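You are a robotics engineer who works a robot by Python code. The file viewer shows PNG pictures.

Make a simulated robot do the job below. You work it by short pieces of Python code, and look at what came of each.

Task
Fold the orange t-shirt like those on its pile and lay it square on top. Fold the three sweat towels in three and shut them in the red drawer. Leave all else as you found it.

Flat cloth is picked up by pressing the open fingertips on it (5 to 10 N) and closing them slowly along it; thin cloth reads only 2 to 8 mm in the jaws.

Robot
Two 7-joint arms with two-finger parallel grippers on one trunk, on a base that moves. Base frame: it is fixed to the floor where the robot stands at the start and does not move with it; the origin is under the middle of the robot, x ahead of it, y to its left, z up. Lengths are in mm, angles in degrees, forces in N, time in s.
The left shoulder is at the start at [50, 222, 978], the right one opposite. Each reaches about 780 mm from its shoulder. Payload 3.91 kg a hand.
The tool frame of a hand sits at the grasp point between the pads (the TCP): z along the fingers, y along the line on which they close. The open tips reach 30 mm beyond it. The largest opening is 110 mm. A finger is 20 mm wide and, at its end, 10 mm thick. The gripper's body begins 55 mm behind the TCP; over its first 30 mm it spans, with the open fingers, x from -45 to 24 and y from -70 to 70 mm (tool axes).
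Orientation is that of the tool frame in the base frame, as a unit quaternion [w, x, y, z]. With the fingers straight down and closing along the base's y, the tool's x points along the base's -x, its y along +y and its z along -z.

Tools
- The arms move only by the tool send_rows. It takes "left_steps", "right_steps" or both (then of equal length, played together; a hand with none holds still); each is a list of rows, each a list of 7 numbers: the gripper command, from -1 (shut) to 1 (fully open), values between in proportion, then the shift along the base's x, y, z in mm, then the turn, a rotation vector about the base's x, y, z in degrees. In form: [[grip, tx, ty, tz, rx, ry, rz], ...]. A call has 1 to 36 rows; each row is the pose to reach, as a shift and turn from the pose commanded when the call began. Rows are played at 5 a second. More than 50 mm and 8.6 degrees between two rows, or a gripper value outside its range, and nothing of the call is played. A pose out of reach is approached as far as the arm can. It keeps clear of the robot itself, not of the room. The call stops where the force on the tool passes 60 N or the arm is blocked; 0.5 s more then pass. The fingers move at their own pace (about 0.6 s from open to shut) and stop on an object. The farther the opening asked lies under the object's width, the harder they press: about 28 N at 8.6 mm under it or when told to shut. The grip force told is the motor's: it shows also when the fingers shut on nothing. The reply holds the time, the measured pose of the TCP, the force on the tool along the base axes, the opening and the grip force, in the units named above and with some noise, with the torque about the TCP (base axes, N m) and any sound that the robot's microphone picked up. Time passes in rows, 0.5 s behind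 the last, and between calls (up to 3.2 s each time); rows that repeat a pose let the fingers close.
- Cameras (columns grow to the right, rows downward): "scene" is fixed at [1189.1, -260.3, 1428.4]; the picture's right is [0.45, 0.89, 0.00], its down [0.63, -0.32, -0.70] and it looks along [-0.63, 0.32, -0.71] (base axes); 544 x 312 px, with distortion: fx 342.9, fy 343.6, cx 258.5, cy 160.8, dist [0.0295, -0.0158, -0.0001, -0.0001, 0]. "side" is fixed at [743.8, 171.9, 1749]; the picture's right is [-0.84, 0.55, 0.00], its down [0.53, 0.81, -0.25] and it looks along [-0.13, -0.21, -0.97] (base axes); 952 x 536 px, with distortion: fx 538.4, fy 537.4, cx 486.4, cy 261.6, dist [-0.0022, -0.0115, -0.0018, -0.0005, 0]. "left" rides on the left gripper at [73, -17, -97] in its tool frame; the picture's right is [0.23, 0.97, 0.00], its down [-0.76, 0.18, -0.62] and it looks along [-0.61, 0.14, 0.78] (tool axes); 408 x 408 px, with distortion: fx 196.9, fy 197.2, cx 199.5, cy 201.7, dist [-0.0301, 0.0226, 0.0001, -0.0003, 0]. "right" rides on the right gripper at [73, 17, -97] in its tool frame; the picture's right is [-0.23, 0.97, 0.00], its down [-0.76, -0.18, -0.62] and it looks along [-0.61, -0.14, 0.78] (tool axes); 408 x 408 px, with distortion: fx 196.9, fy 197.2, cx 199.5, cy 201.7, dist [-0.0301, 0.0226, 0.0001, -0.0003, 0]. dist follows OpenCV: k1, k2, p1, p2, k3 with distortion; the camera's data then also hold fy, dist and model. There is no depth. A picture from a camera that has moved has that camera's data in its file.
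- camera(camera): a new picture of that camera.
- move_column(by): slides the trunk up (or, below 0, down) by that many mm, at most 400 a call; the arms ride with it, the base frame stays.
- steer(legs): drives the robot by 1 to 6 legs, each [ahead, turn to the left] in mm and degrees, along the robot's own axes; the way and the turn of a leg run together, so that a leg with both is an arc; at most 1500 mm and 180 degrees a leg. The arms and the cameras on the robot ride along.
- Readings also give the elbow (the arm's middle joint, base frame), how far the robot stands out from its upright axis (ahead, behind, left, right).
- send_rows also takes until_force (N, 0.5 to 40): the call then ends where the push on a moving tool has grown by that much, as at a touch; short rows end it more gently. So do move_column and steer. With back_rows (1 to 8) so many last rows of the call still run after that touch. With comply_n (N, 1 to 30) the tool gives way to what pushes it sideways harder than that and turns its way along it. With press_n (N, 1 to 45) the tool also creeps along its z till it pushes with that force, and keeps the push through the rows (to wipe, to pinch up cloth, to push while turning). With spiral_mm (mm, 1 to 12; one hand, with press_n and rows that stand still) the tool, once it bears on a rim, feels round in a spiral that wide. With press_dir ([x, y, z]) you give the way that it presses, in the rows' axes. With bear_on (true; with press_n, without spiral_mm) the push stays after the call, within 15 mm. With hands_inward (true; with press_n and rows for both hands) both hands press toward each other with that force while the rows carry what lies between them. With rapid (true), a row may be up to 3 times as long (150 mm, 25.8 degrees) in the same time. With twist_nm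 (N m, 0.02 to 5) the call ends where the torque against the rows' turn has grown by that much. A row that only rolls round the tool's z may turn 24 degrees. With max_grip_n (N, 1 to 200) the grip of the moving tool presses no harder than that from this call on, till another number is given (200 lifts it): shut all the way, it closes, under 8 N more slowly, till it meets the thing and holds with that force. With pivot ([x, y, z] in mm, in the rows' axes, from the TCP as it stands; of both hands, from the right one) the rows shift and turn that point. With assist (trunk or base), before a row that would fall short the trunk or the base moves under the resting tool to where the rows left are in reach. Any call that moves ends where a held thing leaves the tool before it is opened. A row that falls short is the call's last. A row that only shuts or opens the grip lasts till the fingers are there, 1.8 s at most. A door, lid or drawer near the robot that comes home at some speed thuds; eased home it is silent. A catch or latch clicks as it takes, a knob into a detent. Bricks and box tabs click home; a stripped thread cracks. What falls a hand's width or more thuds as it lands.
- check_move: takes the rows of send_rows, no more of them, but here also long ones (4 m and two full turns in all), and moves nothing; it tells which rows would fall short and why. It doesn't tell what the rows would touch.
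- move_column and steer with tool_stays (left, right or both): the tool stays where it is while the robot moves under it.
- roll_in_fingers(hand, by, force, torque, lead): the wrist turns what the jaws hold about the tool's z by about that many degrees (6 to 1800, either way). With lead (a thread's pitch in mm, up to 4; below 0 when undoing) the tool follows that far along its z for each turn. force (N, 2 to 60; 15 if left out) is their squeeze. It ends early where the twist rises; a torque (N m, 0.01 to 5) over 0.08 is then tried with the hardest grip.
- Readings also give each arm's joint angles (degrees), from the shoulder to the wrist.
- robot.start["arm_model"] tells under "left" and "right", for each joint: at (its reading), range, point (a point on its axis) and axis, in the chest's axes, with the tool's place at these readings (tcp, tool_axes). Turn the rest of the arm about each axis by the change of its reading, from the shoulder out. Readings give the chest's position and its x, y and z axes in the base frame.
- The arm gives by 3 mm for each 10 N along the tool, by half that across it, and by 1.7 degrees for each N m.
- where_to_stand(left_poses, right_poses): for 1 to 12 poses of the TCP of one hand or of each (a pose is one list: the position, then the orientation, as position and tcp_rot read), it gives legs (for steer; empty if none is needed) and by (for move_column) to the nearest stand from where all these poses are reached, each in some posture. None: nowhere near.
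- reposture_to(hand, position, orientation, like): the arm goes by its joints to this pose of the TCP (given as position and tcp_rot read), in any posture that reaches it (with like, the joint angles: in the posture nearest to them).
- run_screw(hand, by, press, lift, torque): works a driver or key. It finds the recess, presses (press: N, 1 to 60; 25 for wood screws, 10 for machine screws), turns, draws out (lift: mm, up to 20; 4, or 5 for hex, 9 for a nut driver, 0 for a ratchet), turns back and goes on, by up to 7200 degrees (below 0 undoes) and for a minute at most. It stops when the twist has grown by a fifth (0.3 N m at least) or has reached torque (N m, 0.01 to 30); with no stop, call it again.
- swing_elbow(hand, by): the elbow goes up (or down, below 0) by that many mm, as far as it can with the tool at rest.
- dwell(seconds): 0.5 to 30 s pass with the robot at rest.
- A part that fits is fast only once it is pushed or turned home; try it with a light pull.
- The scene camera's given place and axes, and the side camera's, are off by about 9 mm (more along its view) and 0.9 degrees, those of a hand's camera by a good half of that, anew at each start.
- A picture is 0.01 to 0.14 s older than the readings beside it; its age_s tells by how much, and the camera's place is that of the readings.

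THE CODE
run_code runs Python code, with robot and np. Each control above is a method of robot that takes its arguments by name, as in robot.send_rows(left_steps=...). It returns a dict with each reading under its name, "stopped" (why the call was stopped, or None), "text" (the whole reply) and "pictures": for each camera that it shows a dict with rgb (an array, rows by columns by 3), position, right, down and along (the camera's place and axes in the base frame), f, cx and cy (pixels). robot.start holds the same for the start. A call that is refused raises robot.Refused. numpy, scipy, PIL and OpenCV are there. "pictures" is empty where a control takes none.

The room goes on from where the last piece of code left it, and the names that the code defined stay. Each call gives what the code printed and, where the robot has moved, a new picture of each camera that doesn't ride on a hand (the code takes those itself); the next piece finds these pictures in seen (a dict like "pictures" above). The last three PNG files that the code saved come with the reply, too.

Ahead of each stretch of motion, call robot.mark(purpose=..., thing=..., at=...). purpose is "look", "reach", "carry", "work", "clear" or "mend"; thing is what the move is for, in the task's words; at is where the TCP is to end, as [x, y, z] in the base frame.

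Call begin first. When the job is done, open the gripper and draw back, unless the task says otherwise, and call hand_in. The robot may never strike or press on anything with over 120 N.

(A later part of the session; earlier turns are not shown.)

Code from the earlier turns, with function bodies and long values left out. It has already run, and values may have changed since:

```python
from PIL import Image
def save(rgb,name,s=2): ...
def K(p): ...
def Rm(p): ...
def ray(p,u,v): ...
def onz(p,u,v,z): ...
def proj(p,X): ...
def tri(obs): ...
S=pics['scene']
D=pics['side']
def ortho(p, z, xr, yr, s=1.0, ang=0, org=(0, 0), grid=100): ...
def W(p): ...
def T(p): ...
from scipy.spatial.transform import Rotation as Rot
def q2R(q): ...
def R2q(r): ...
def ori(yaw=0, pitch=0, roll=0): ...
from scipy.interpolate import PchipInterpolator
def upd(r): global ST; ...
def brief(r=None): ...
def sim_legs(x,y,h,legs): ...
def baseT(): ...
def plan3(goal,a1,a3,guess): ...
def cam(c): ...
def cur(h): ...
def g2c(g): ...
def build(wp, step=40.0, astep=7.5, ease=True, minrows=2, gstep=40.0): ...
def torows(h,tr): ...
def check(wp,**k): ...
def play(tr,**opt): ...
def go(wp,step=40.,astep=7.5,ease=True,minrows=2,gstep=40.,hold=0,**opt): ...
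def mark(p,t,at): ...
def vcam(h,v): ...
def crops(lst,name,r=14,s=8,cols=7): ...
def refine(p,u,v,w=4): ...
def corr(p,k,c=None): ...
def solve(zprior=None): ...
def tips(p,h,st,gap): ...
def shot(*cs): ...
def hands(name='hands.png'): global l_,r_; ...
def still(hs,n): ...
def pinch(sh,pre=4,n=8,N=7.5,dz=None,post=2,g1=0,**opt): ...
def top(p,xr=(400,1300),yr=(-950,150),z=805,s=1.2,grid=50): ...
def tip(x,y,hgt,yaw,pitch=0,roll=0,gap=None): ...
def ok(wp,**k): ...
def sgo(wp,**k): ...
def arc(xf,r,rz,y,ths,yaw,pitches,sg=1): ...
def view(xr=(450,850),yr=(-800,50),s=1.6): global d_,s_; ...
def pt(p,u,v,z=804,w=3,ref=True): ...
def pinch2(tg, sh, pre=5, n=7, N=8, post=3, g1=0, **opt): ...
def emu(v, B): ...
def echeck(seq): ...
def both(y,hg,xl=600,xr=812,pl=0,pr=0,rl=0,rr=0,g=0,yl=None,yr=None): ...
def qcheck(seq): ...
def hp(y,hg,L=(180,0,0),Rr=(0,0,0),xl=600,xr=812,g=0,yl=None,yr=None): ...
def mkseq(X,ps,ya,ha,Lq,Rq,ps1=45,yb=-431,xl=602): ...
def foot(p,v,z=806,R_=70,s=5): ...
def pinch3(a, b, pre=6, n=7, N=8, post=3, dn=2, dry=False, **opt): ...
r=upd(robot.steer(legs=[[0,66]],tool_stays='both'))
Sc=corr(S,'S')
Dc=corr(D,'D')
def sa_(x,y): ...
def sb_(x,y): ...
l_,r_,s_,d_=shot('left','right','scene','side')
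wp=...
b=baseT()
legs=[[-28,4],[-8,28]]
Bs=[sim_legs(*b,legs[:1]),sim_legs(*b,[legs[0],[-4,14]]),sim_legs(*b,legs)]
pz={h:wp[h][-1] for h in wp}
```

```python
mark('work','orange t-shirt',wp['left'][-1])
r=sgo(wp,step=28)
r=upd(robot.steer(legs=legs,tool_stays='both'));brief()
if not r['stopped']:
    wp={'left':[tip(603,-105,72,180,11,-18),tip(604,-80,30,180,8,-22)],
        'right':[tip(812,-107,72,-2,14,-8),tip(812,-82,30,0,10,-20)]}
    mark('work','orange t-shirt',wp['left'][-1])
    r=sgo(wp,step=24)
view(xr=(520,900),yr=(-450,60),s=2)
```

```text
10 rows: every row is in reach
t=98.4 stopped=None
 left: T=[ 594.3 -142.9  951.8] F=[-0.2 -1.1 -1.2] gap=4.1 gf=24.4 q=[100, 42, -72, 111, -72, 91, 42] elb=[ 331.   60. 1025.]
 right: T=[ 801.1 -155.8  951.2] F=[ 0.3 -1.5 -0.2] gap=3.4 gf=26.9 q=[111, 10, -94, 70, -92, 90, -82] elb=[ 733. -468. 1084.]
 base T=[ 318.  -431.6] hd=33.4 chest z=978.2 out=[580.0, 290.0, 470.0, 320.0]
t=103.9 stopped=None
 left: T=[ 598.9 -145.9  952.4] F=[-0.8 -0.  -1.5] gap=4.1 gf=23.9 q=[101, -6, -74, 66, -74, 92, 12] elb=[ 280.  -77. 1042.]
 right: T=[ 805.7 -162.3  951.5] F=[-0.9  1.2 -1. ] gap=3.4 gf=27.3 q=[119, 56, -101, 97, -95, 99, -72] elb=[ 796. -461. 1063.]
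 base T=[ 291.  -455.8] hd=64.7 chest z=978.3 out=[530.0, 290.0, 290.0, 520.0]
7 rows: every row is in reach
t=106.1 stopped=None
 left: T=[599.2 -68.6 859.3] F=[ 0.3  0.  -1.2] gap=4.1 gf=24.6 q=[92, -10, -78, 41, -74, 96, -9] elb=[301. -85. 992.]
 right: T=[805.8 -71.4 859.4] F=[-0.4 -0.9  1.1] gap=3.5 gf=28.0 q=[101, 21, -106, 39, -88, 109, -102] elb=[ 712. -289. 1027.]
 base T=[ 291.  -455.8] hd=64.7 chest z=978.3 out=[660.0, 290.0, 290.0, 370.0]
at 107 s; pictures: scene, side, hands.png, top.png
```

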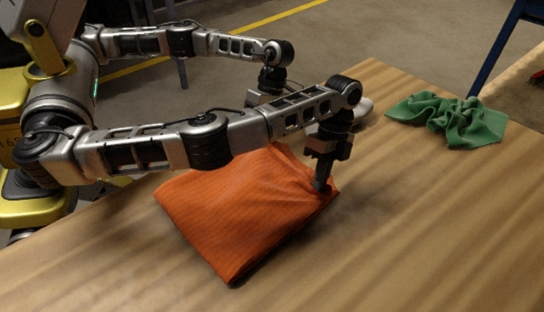

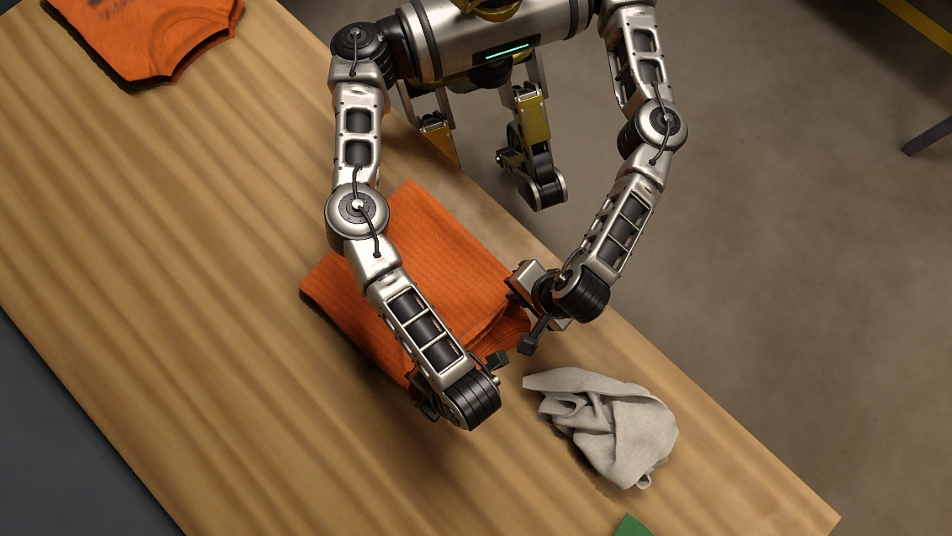

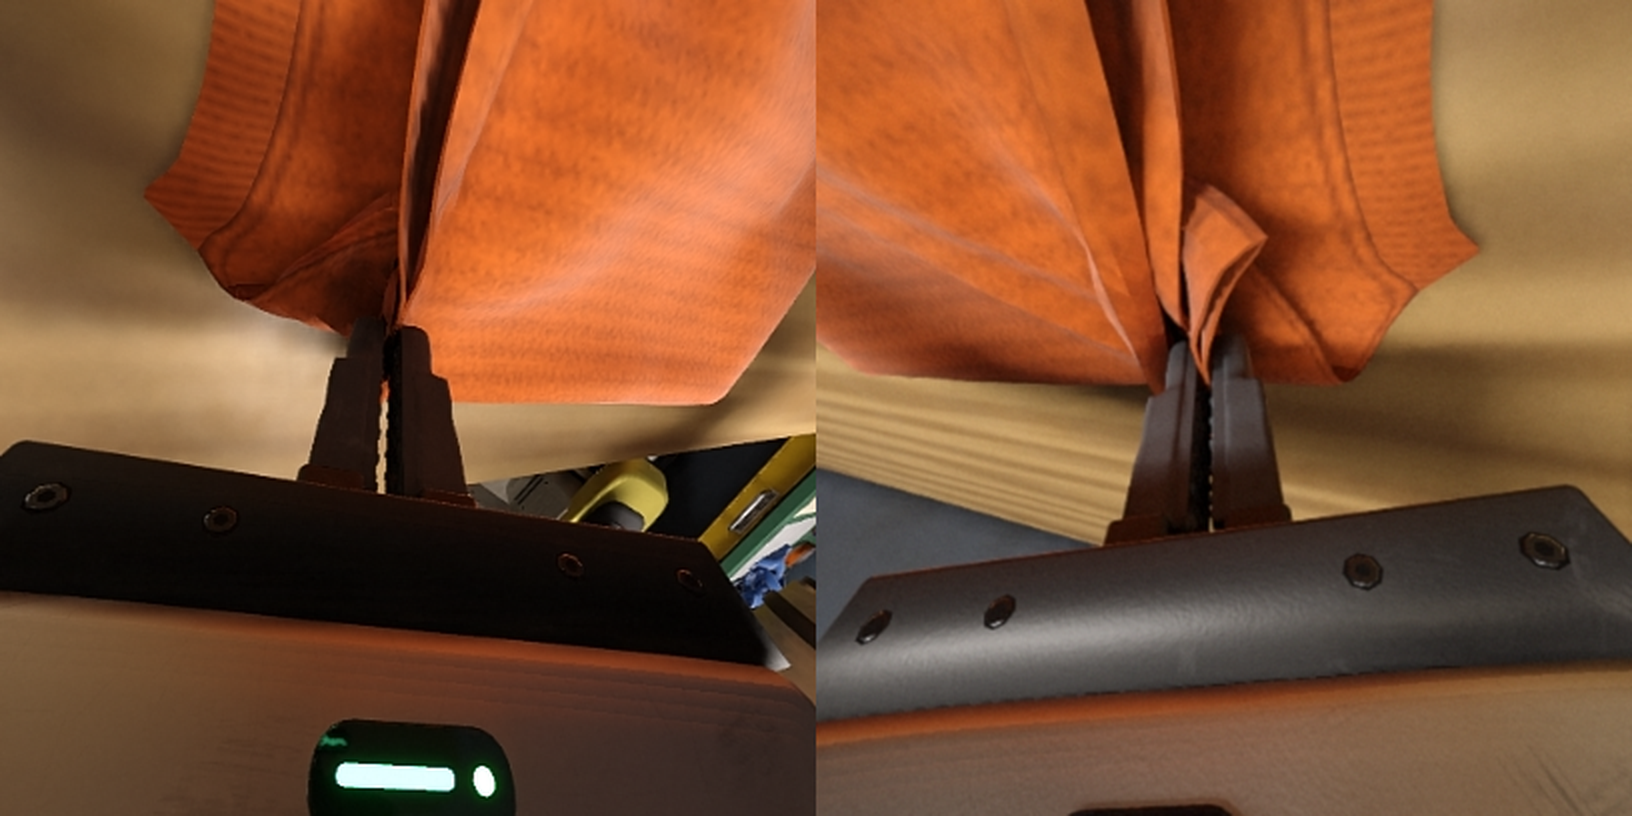

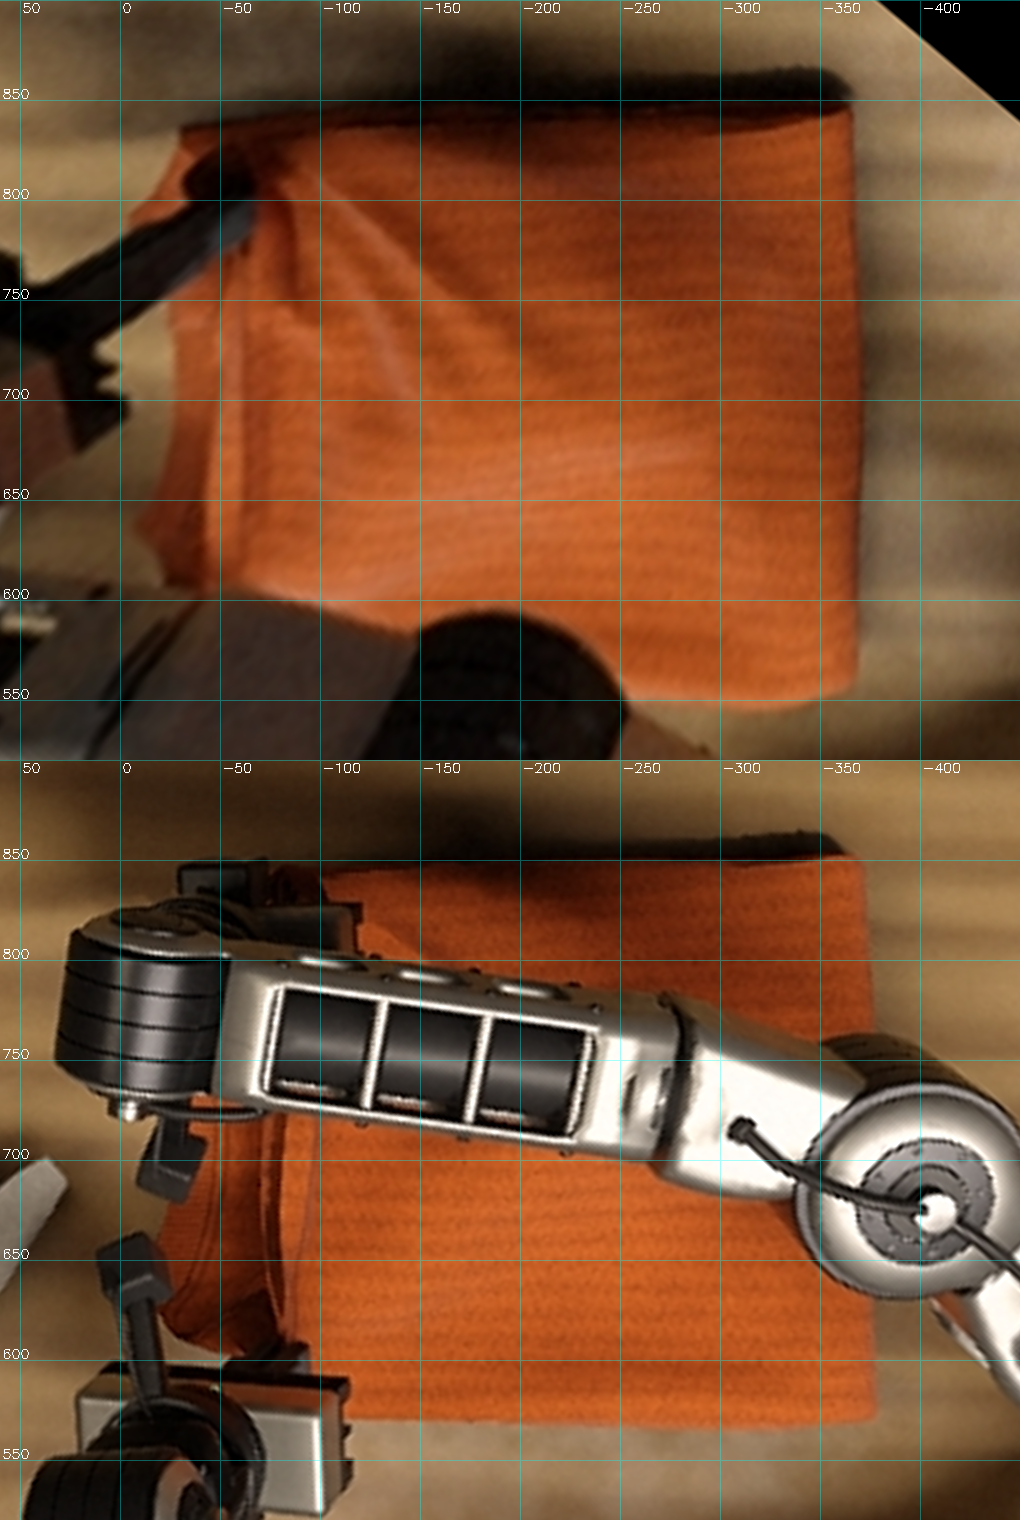

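```python
wp={'left':[tip(604,-60,13,180,8,-26,0),tip(604,-58,13,180,8,-26,22),tip(610,-42,28,180,10,-18,40),tip(622,-38,34,180,10,-10,62)],
    'right':[tip(812,-62,13,0,12,-22,0),tip(812,-60,13,0,12,-22,22),tip(814,-44,28,0,12,-16,40),tip(816,-40,34,0,12,-10,62)]}
mark('work','orange t-shirt',wp['left'][-1])
r=sgo(wp,step=16,gstep=12)
view(xr=(520,900),yr=(-450,60),s=2)
```

```text
9 rows: every row is in reach
t=114.8 stopped=None
 left: T=[617.2 -32.  865.2] F=[ 0.4  0.1 -2.4] gap=62.5 gf=0.0 q=[96, -14, -82, 33, -80, 91, -15] elb=[ 317. -101. 1010.]
 right: T=[810.2 -35.5 865.6] F=[-1.3 -0.9  0.7] gap=61.7 gf=0.0 q=[102, 20, -104, 37, -88, 100, -101] elb=[ 708. -285. 1031.]
 base T=[ 290.9 -455.8] hd=64.7 chest z=978.3 out=[670.0, 290.0, 290.0, 370.0]
at 115 s; pictures: scene, side, hands.png, top.png
```

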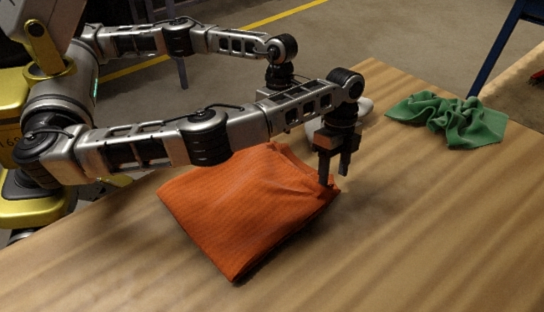

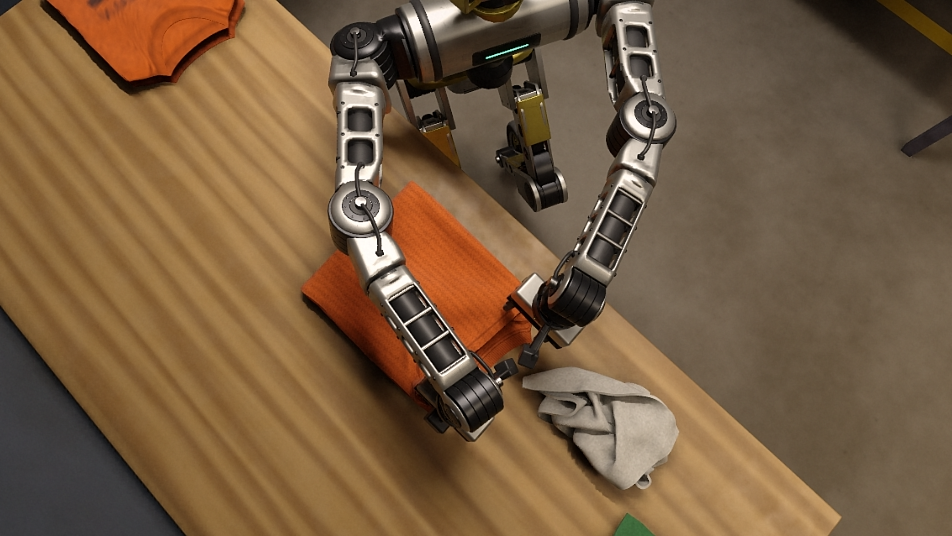

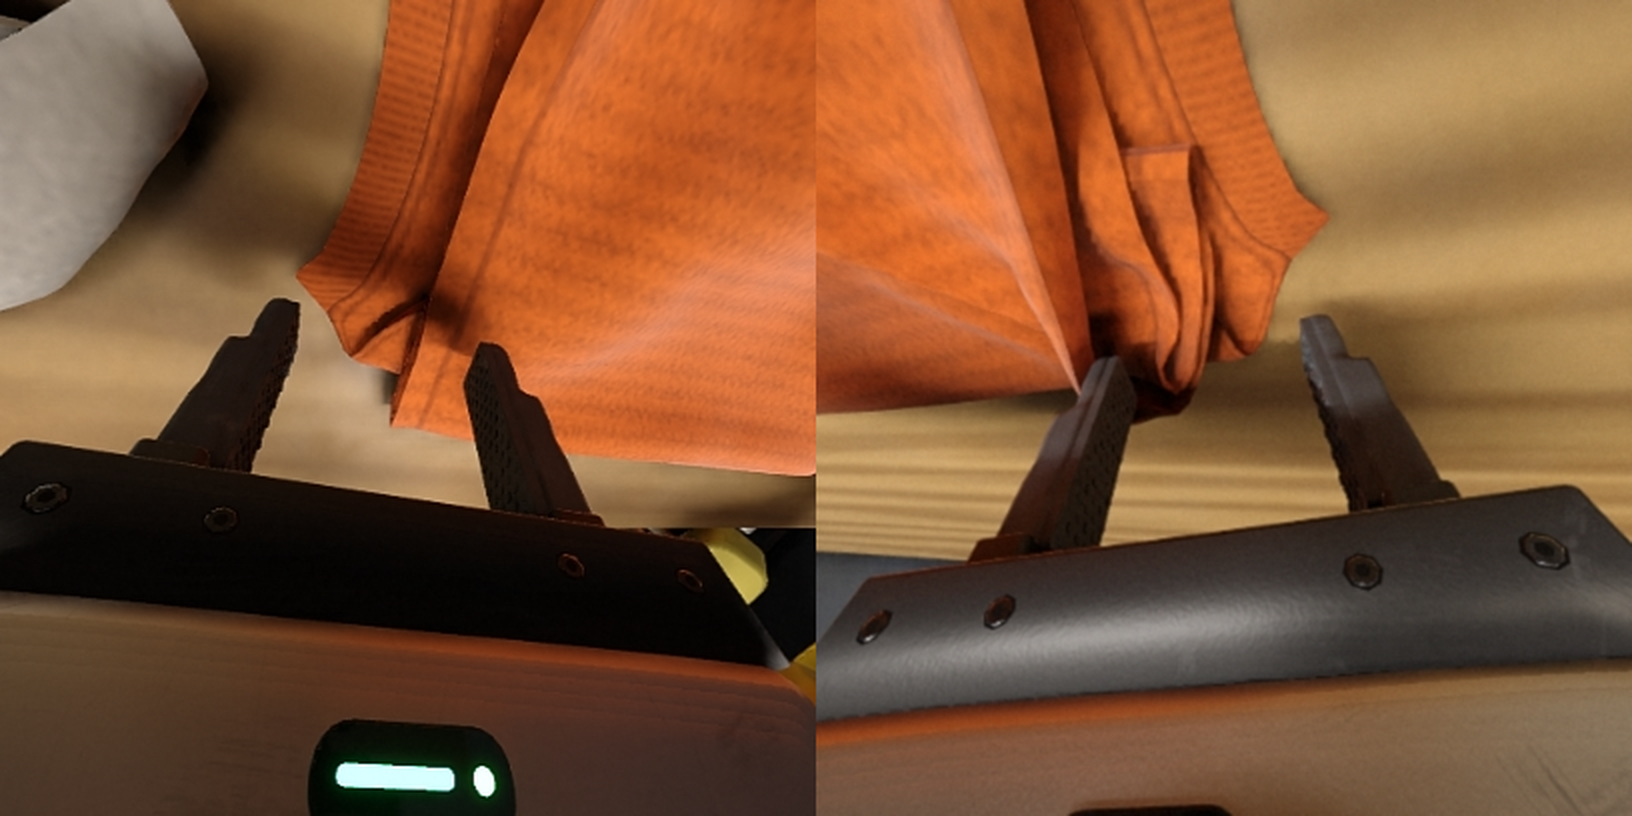

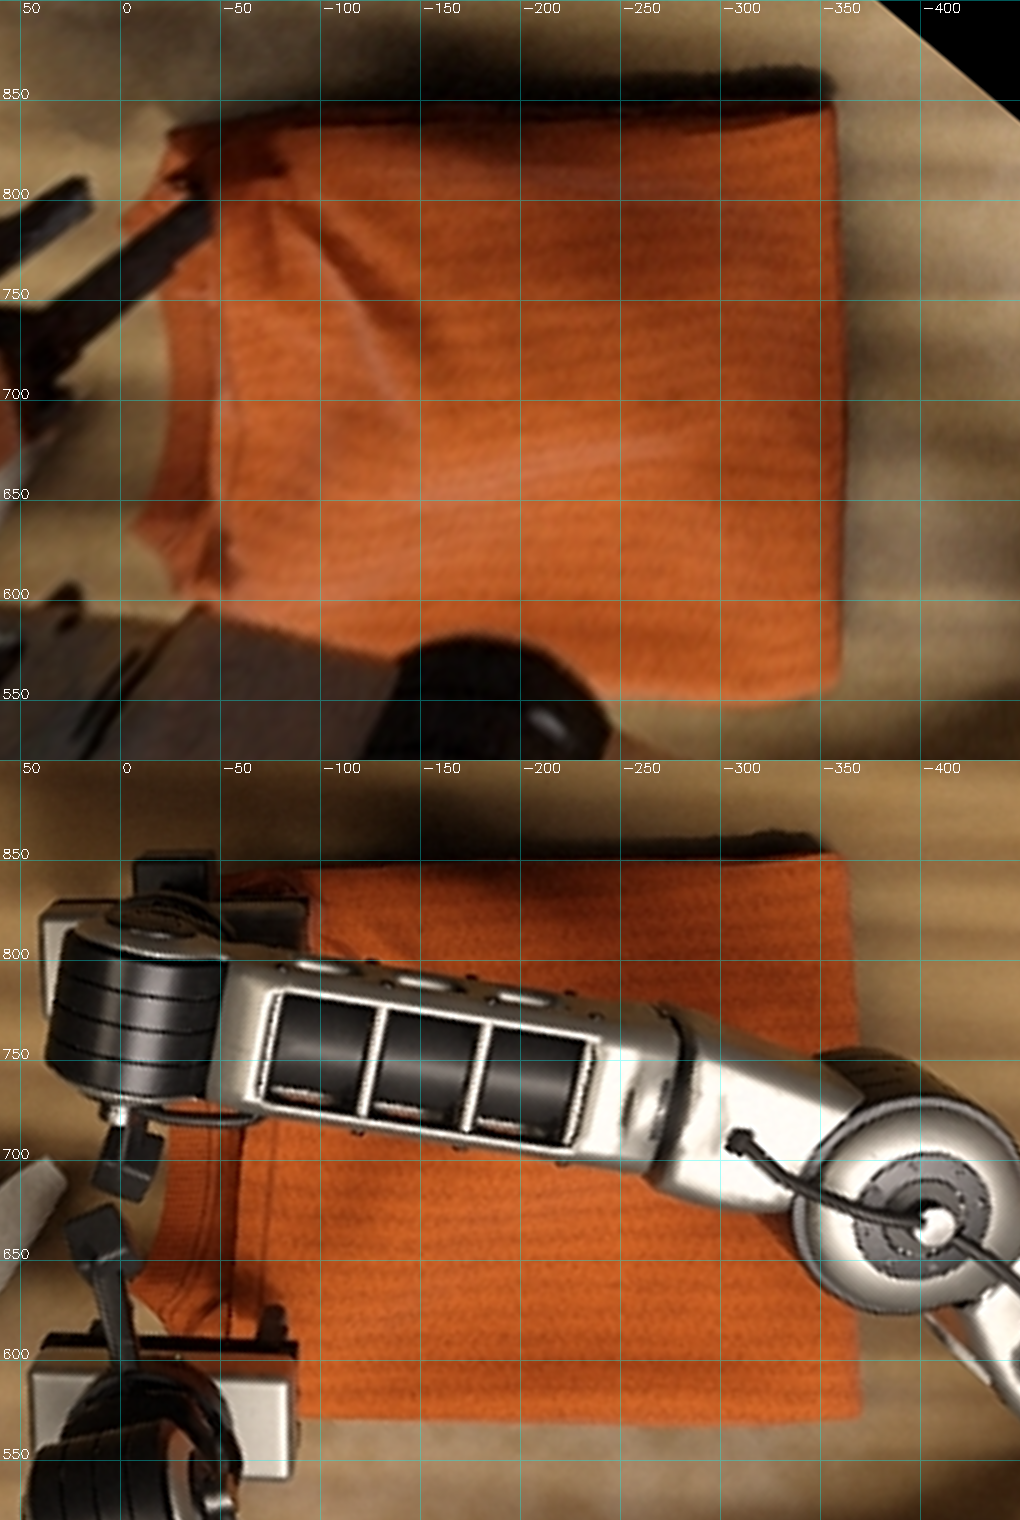

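```python
vl=tip(622,-44,6,180,8,-7,68);vr=tip(816,-45,6,0,8,-7,68)
save(np.vstack([np.hstack([foot(l_,vl,z),foot(r_,vr,z)]) for z in (805,818)]),'a.png',1)
def pk(mx,my,hg,a,tilt,w=194,ex=(0,0)):
    # packet frame: a = turn of the hands' line about z (0: left near, right far); tilt>0: fingers toward the +y' side of that frame
    out={}
    for h,sg,y0,e in (('left',-1,180,ex[0]),('right',1,0,ex[1])):
        Rz=Rot.from_euler('z',a,degrees=True)
        p=np.array([mx,my,0])+Rz.apply([sg*w/2,0,0])
        r=Rz*Rot.from_euler('x',tilt,degrees=True)*Rot.from_euler('y',-e,degrees=True)*Rot.from_euler('z',y0,degrees=True)
        ro,pi,ya=r.as_euler('XYZ',degrees=True);ya+=360*np.round((y0+a-ya)/360)
        out[h]=tip(p[0],p[1],hg,ya,-pi,ro,0)
    return out
b=tuple(baseT())
for X2,Y2,p2 in [(270,-720,-45),(280,-780,-35),(260,-680,-55),(250,-640,-65)]:
    B2=(X2,Y2,p2)
    seq=[(b,pk(719,-70,5,0,-7,ex=(8,8))),(b,pk(719,-90,130,0,15)),(b,pk(719,-70,270,0,45)),(b,pk(705,-30,385,0,60)),
     (b,pk(505,30,385,-25,60)),
     (B2,pk(X2+530*np.cos(np.radians(p2)),Y2+530*np.sin(np.radians(p2)),385,p2-90,60)),
     (B2,pk(680,-1190,385,-180,60)),(B2,pk(680,-1190,320,-180,60)),(B2,pk(680,-1050,200,-180,50)),(B2,pk(680,-900,55,-180,30))]
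    print(B2,qcheck(seq)[:620].replace('with assist the robot looks for a place from which the rows are in reach',''))
```

```text
(270, -720, -45) left hand would fall short: row 3, 4, 7 (row 3: the arm would meet the robot's body; short by 131.0 mm and 30.0 degrees; another posture of the arm reaches the last pose; )
(280, -780, -35) left hand would fall short: row 3, 4 (row 3: the arm would meet the robot's body; short by 131.0 mm and 30.0 degrees; another posture of the arm reaches the last pose; )
(260, -680, -55) left hand would fall short: row 3, 4, 7 (row 3: the arm would meet the robot's body; short by 131.0 mm and 30.0 degrees; another posture of the arm reaches the last pose; )
right hand would fall short: row 7 (row 7: the arm is stretched; short by 9.0 mm and 3.0 degrees; the last pose is in reach with the trunk moved by 150.0 mm; )
(250, -640, -65) left hand would fall short: row 3, 4, 7 (row 3: the arm would meet the robot's body; short by 131.0 mm and 30.0 degrees; another posture of the arm reaches the last pose; )
right hand would fall short: row 7, 8, 9, 10 (row 7: the arm would meet the robot's body; short by 60.0 mm and 7.0 degrees; no clear posture reaches the last pose from here; )
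at 115 s; pictures: scene, side, a.png
```

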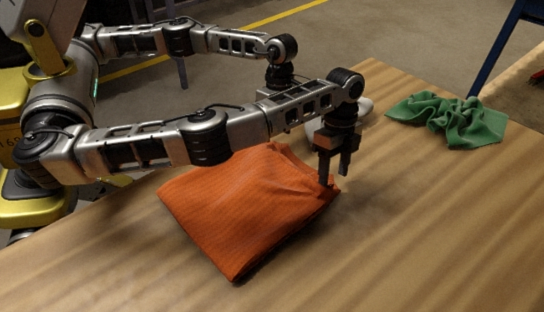

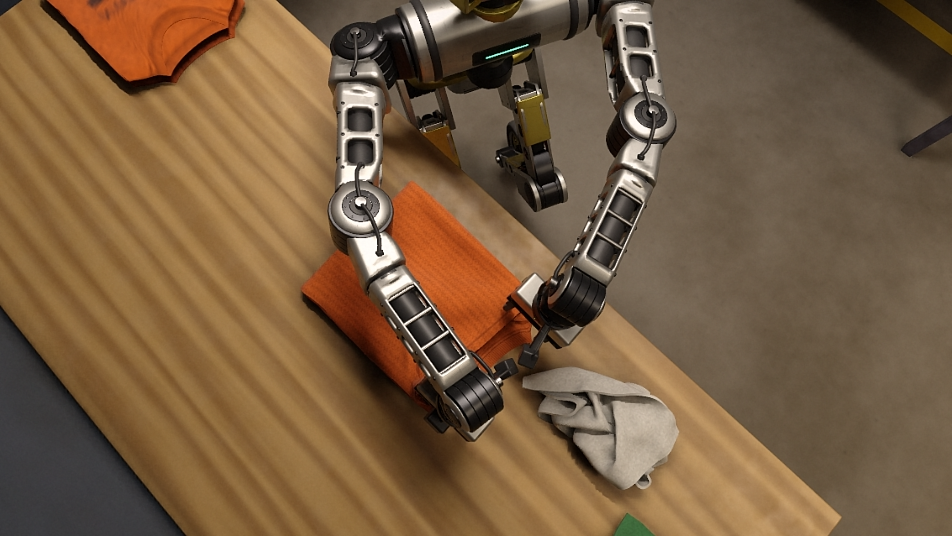

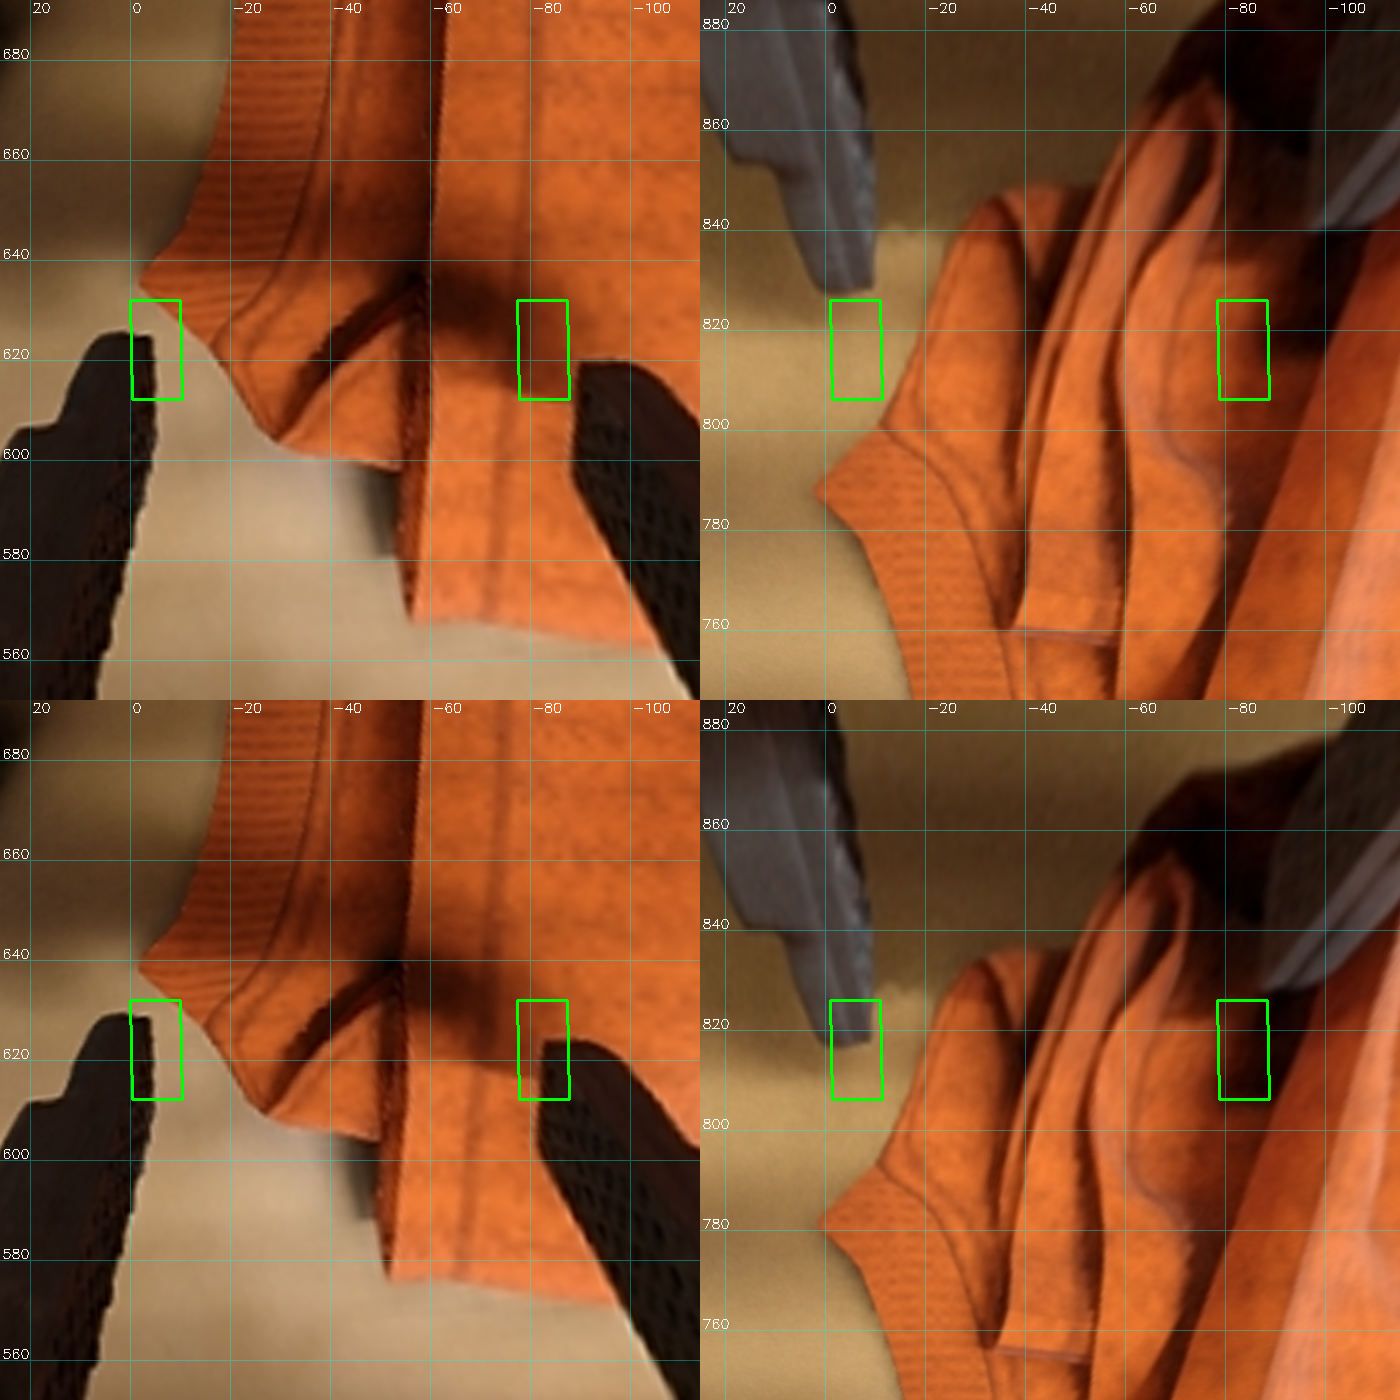

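```python
b=tuple(baseT())
B2=(280,-780,-35)
def liftseq(): return [pk(717,-78,5,0,-7,198,ex=(12,12)),pk(712,-90,60,0,2,198,ex=(14,14)),pk(690,-110,160,-4,18,198,ex=(20,20)),pk(630,-70,275,-12,40,198,ex=(18,18)),pk(540,-20,385,-22,58,198,ex=(12,12))]
seq=[(b,p) for p in liftseq()]
print(qcheck(seq)[:500])
cx,cy=B2[0]+505*np.cos(np.radians(-35-4)),B2[1]+505*np.sin(np.radians(-35-4))
seq+=[(B2,pk(cx,cy,385,-122,58,198,ex=(12,12))),(B2,pk(680,-1160,385,-150,58,198,ex=(12,12))),(B2,pk(680,-1205,375,-180,58,198,ex=(12,12))),(B2,pk(680,-1200,320,-180,58,198,ex=(12,12))),(B2,pk(680,-1050,200,-180,50,198,ex=(12,12))),(B2,pk(680,-910,55,-180,35,198,ex=(12,12)))]
print(qcheck(seq)[:700])
```

```text
every row is in reach
left hand would fall short: row 8, 9 (row 8: the arm is stretched; short by 33.0 mm and 10.0 degrees; another posture of the arm reaches the last pose; with assist the robot looks for a place from which the rows are in reach)
right hand would fall short: row 11 (row 11: the arm would meet the robot's body; short by 83.0 mm and 7.0 degrees; the last pose is in reach with the trunk moved by 150.0 mm; with assist the robot looks for a place from which the rows are in reach)
at 115 s; pictures: scene, side
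```

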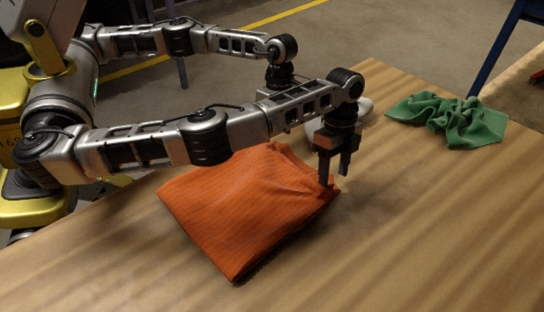

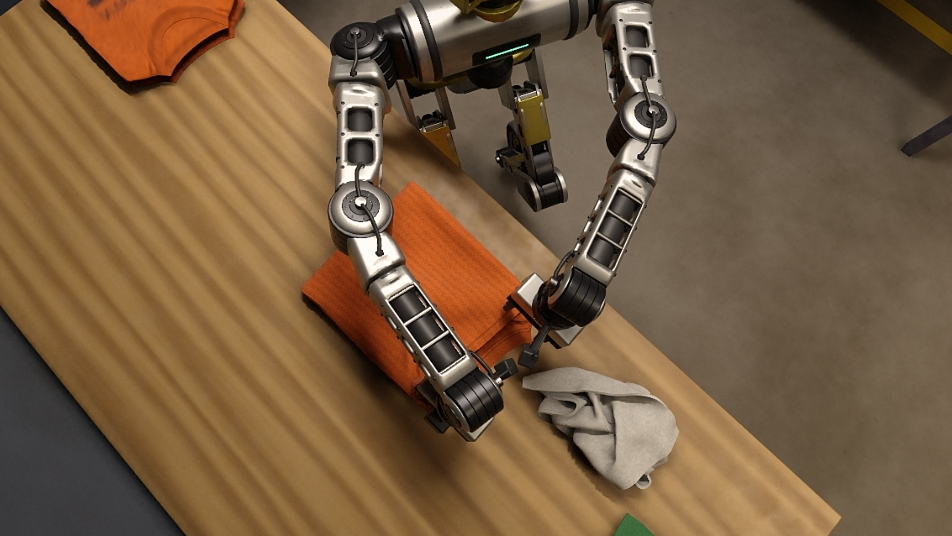

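```python
def liftseq(): return [pk(717,-78,5,0,-7,198,ex=(2,2)),pk(712,-90,60,0,2,198,ex=(6,6)),pk(685,-110,160,-5,18,198,ex=(14,14)),pk(620,-70,275,-14,40,198,ex=(12,12)),pk(530,-20,385,-24,58,198,ex=(4,4))]
base_seq=[(b,p) for p in liftseq()]
print(qcheck(base_seq)[:500])
def layseq(B2,e=-8,t0=60,t1=32):
    cx,cy=B2[0]+500*np.cos(np.radians(B2[2]-3)),B2[1]+500*np.sin(np.radians(B2[2]-3))
    return [(B2,pk(cx,cy,385,B2[2]-88.7,58,198,ex=(4,4))),(B2,pk(680,-1160,385,-155,t0,198,ex=(e/2,e/2))),(B2,pk(680,-1205,375,-180,t0,198,ex=(e,e))),(B2,pk(680,-1200,320,-180,t0,198,ex=(e,e))),(B2,pk(680,-1050,200,-180,(t0+t1)/2,198,ex=(e,e))),(B2,pk(680,-905,50,-180,t1,198,ex=(e/2,e/2))),(B2,pk(680,-875,60,-180,t1,198,ex=(0,0)))]
for B2 in [(280,-780,-35),(270,-760,-35),(270,-800,-30),(260,-770,-40),(290,-800,-25),(250,-800,-35)]:
    print(B2,qcheck(base_seq+layseq(B2))[:520].replace('with assist the robot looks for a place from which the rows are in reach',''))
```

```text
every row is in reach
(280, -780, -35) right hand would fall short: row 12 (row 12: the arm would meet the robot's body; short by 9.0 mm and 1.0 degrees; the last pose is in reach with the trunk moved by 150.0 mm; )
(270, -760, -35) left hand would fall short: row 8 (row 8: the arm is stretched; short by 10.0 mm and 2.0 degrees; another posture of the arm reaches the last pose; )
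(270, -800, -30) right hand would fall short: row 12 (row 12: the arm would meet the robot's body; short by 9.0 mm and 1.0 degrees; the last pose is in reach with the trunk moved by 150.0 mm; )
(260, -770, -40) right hand would fall short: row 12 (row 12: joint 2, 6 at its end (1 is at the shoulder); short by 18.0 mm and 2.0 degrees; no clear posture reaches the last pose from here; )
(290, -800, -25) left hand would fall short: row 8 (row 8: the arm is stretched; short by 6.0 mm and 2.0 degrees; another posture of the arm reaches the last pose; )
(250, -800, -35) right hand would fall short: row 12 (row 12: joint 2 at its end (1 is at the shoulder); short by 32.0 mm and 4.0 degrees; no clear posture reaches the last pose from here; )
at 115 s; pictures: scene, side
```

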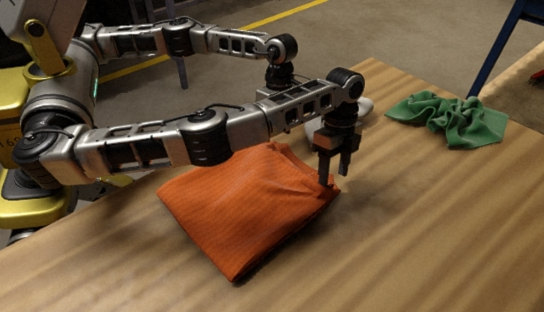

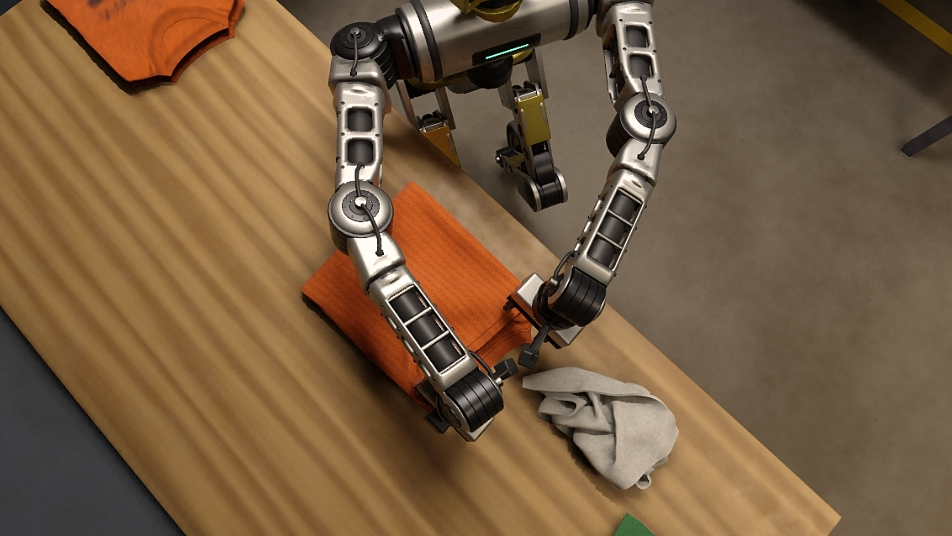

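```python
mark('work','orange t-shirt',tip(618,-78,8,180,2,-13))
r=pinch3({'left':tip(618,-47,12,180,2,-5,70),'right':tip(816,-47,12,0,2,-5,70)},{'left':tip(618,-78,11,180,2,-13,0),'right':tip(816,-78,11,0,2,-13,0)},pre=8,n=10,dn=3,post=4)
view(xr=(520,900),yr=(-450,60),s=2)
```

```text
t=119.6 stopped=None
 left: T=[616.6 -71.4 835.8] F=[0.7 3.1 7.6] gap=7.6 gf=25.1 q=[93, -20, -84, 30, -79, 96, -13] elb=[ 338. -121.  996.]
 right: T=[813.  -70.4 836.6] F=[-1.1  3.5  7.7] gap=7.7 gf=19.9 q=[98, 26, -102, 41, -83, 103, -102] elb=[ 733. -307. 1015.]
 base T=[ 291.  -455.8] hd=64.7 chest z=978.3 out=[650.0, 290.0, 290.0, 400.0]
at 120 s; pictures: scene, side, hands.png, top.png
```

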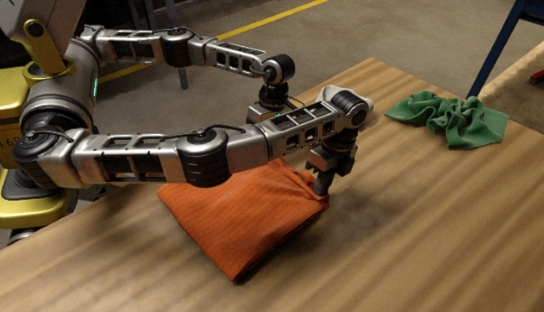

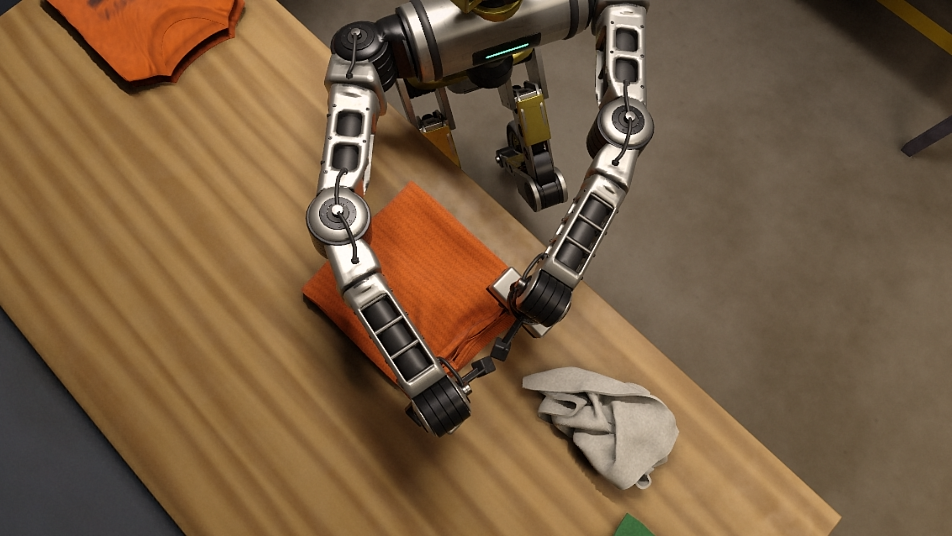

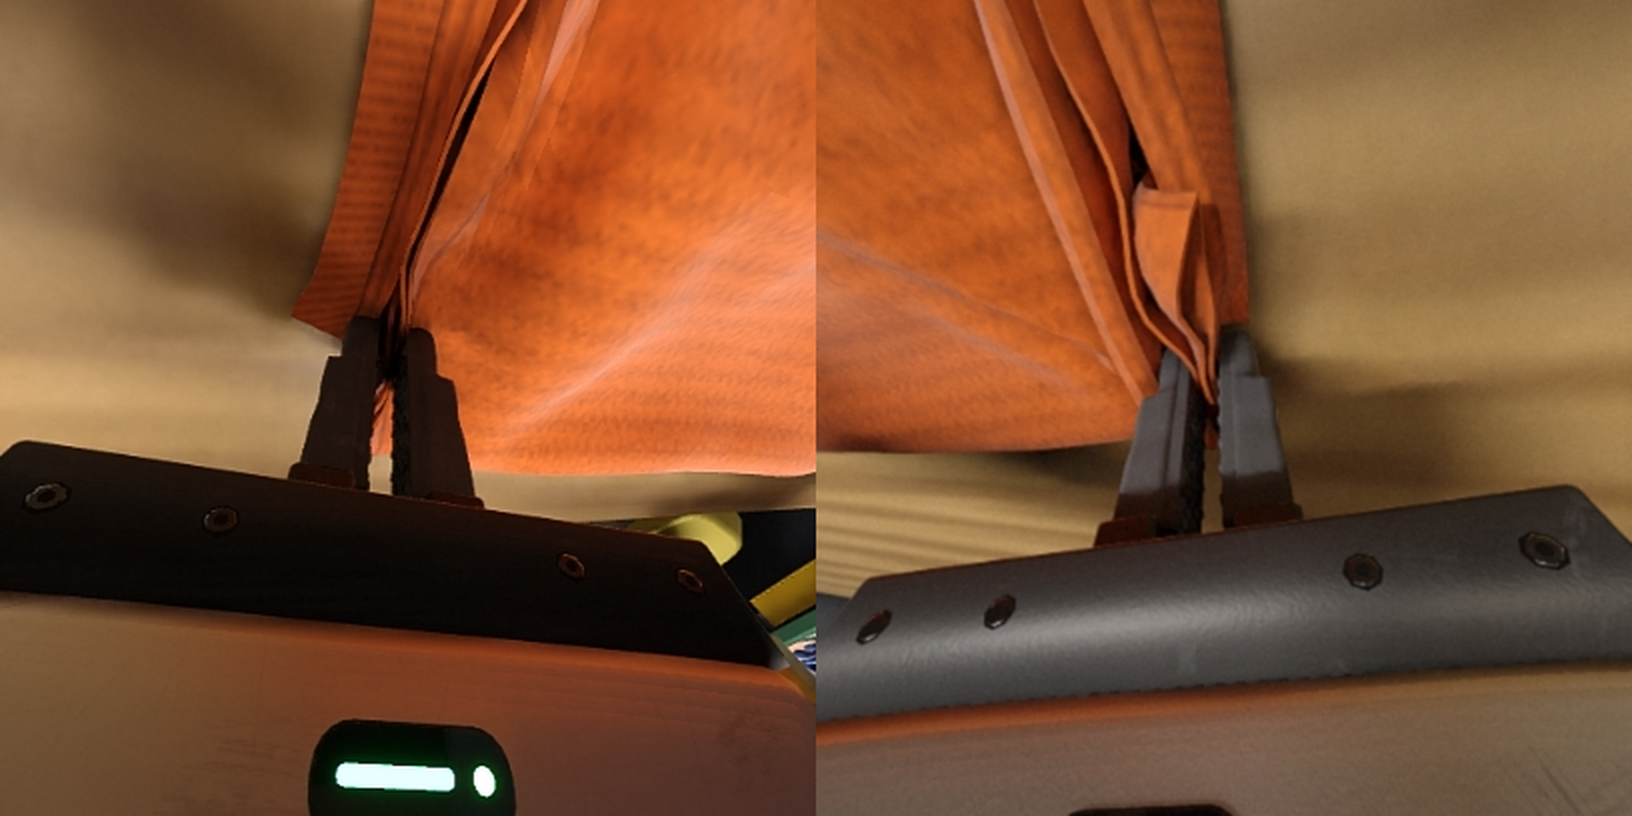

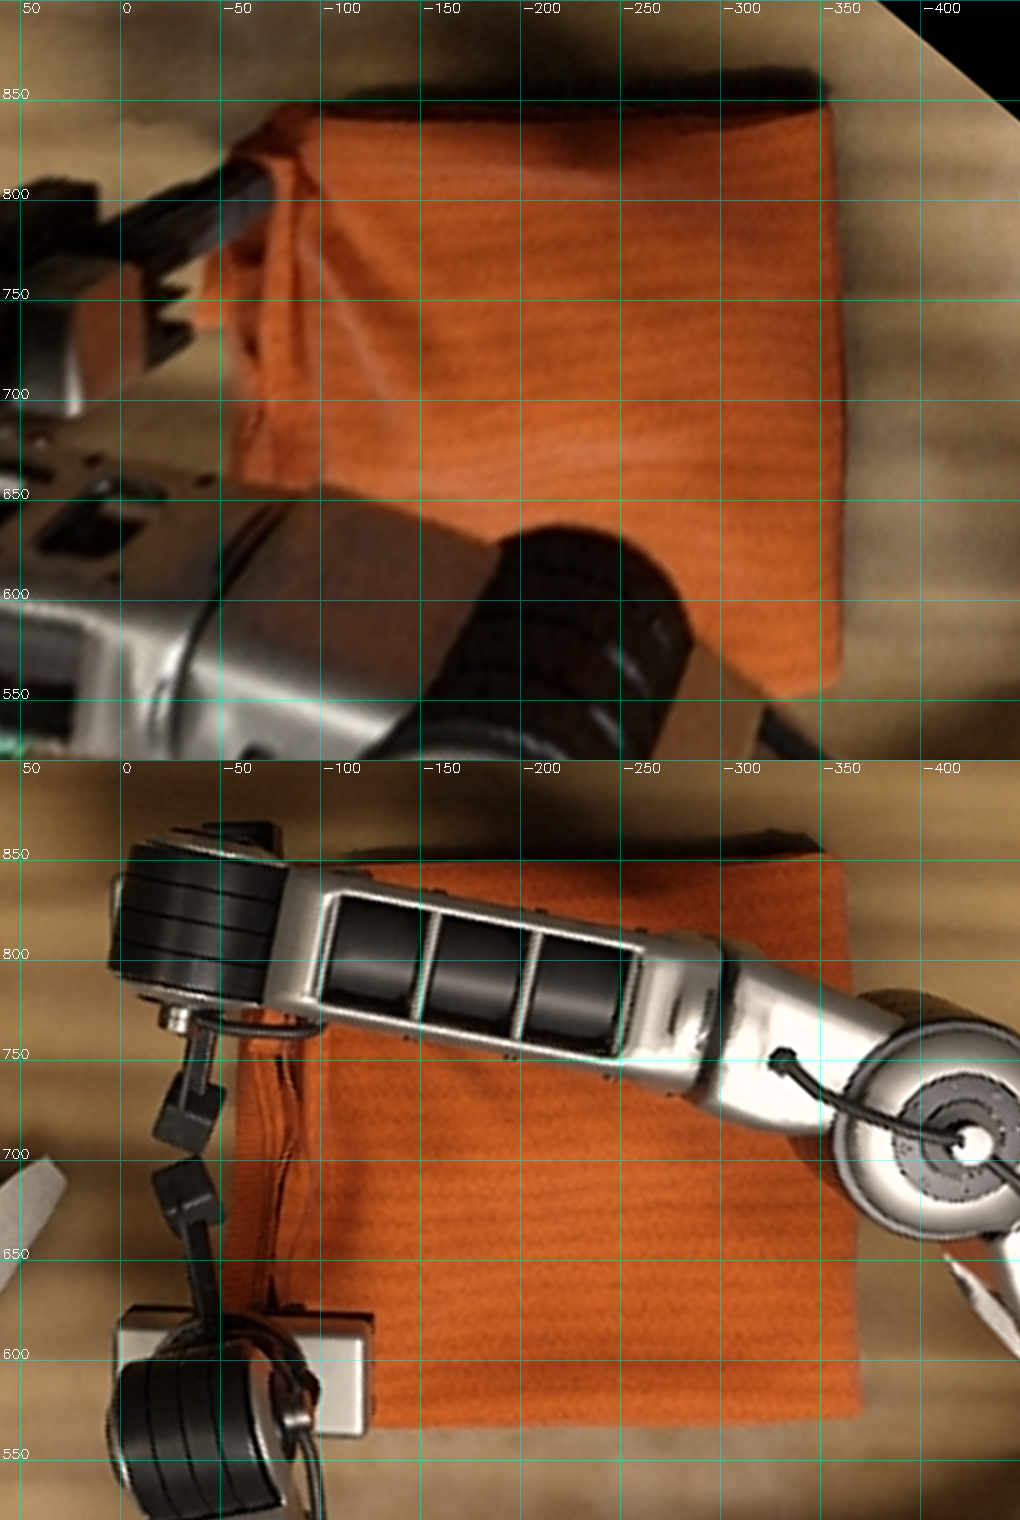

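```python
PK=np.array([717,-78,5,0,-13,2.])
def pkpath(lst,n=5,w=200):
    global PKn
    A=np.array([PK]+[np.array(x,float) for x in lst])
    d=np.r_[0,np.cumsum(np.maximum(np.linalg.norm(np.diff(A[:,:3],axis=0),axis=1),5*np.abs(np.diff(A[:,3:5],axis=0)).max(1))+1)]
    F=PchipInterpolator(d,A,axis=0);ts=np.linspace(0,d[-1],n*len(lst)+1)[1:]
    wp={'left':[],'right':[]}
    for v in F(ts):
        o=pk(*v[:5],w,ex=(v[5],v[5]))
        for h in o: wp[h].append(o[h])
    PKn=A[-1];return wp
wp=pkpath([[716,-80,25,0,-8,3],[710,-95,75,0,4,7],[685,-110,160,-5,18,14]])
mark('carry','orange t-shirt',wp['left'][-1])
r=sgo(wp,step=22)
if r: PK=PKn
hands()
```

```text
9 rows: every row is in reach
t=122.0 stopped=None
 left: T=[ 578.  -110.6  985.8] F=[ 2.4  0.2 -2.9] gap=7.0 gf=23.4 q=[113, -2, -82, 79, -89, 91, 11] elb=[ 257.  -84. 1098.]
 right: T=[ 778.8 -127.7  985.7] F=[-1.7 -1.9 -0.6] gap=6.9 gf=17.7 q=[117, 53, -93, 94, -92, 96, -69] elb=[ 792. -445. 1067.]
 base T=[ 291.  -455.8] hd=64.7 chest z=978.3 out=[540.0, 290.0, 290.0, 510.0]
at 122 s; pictures: scene, side, hands.png
```

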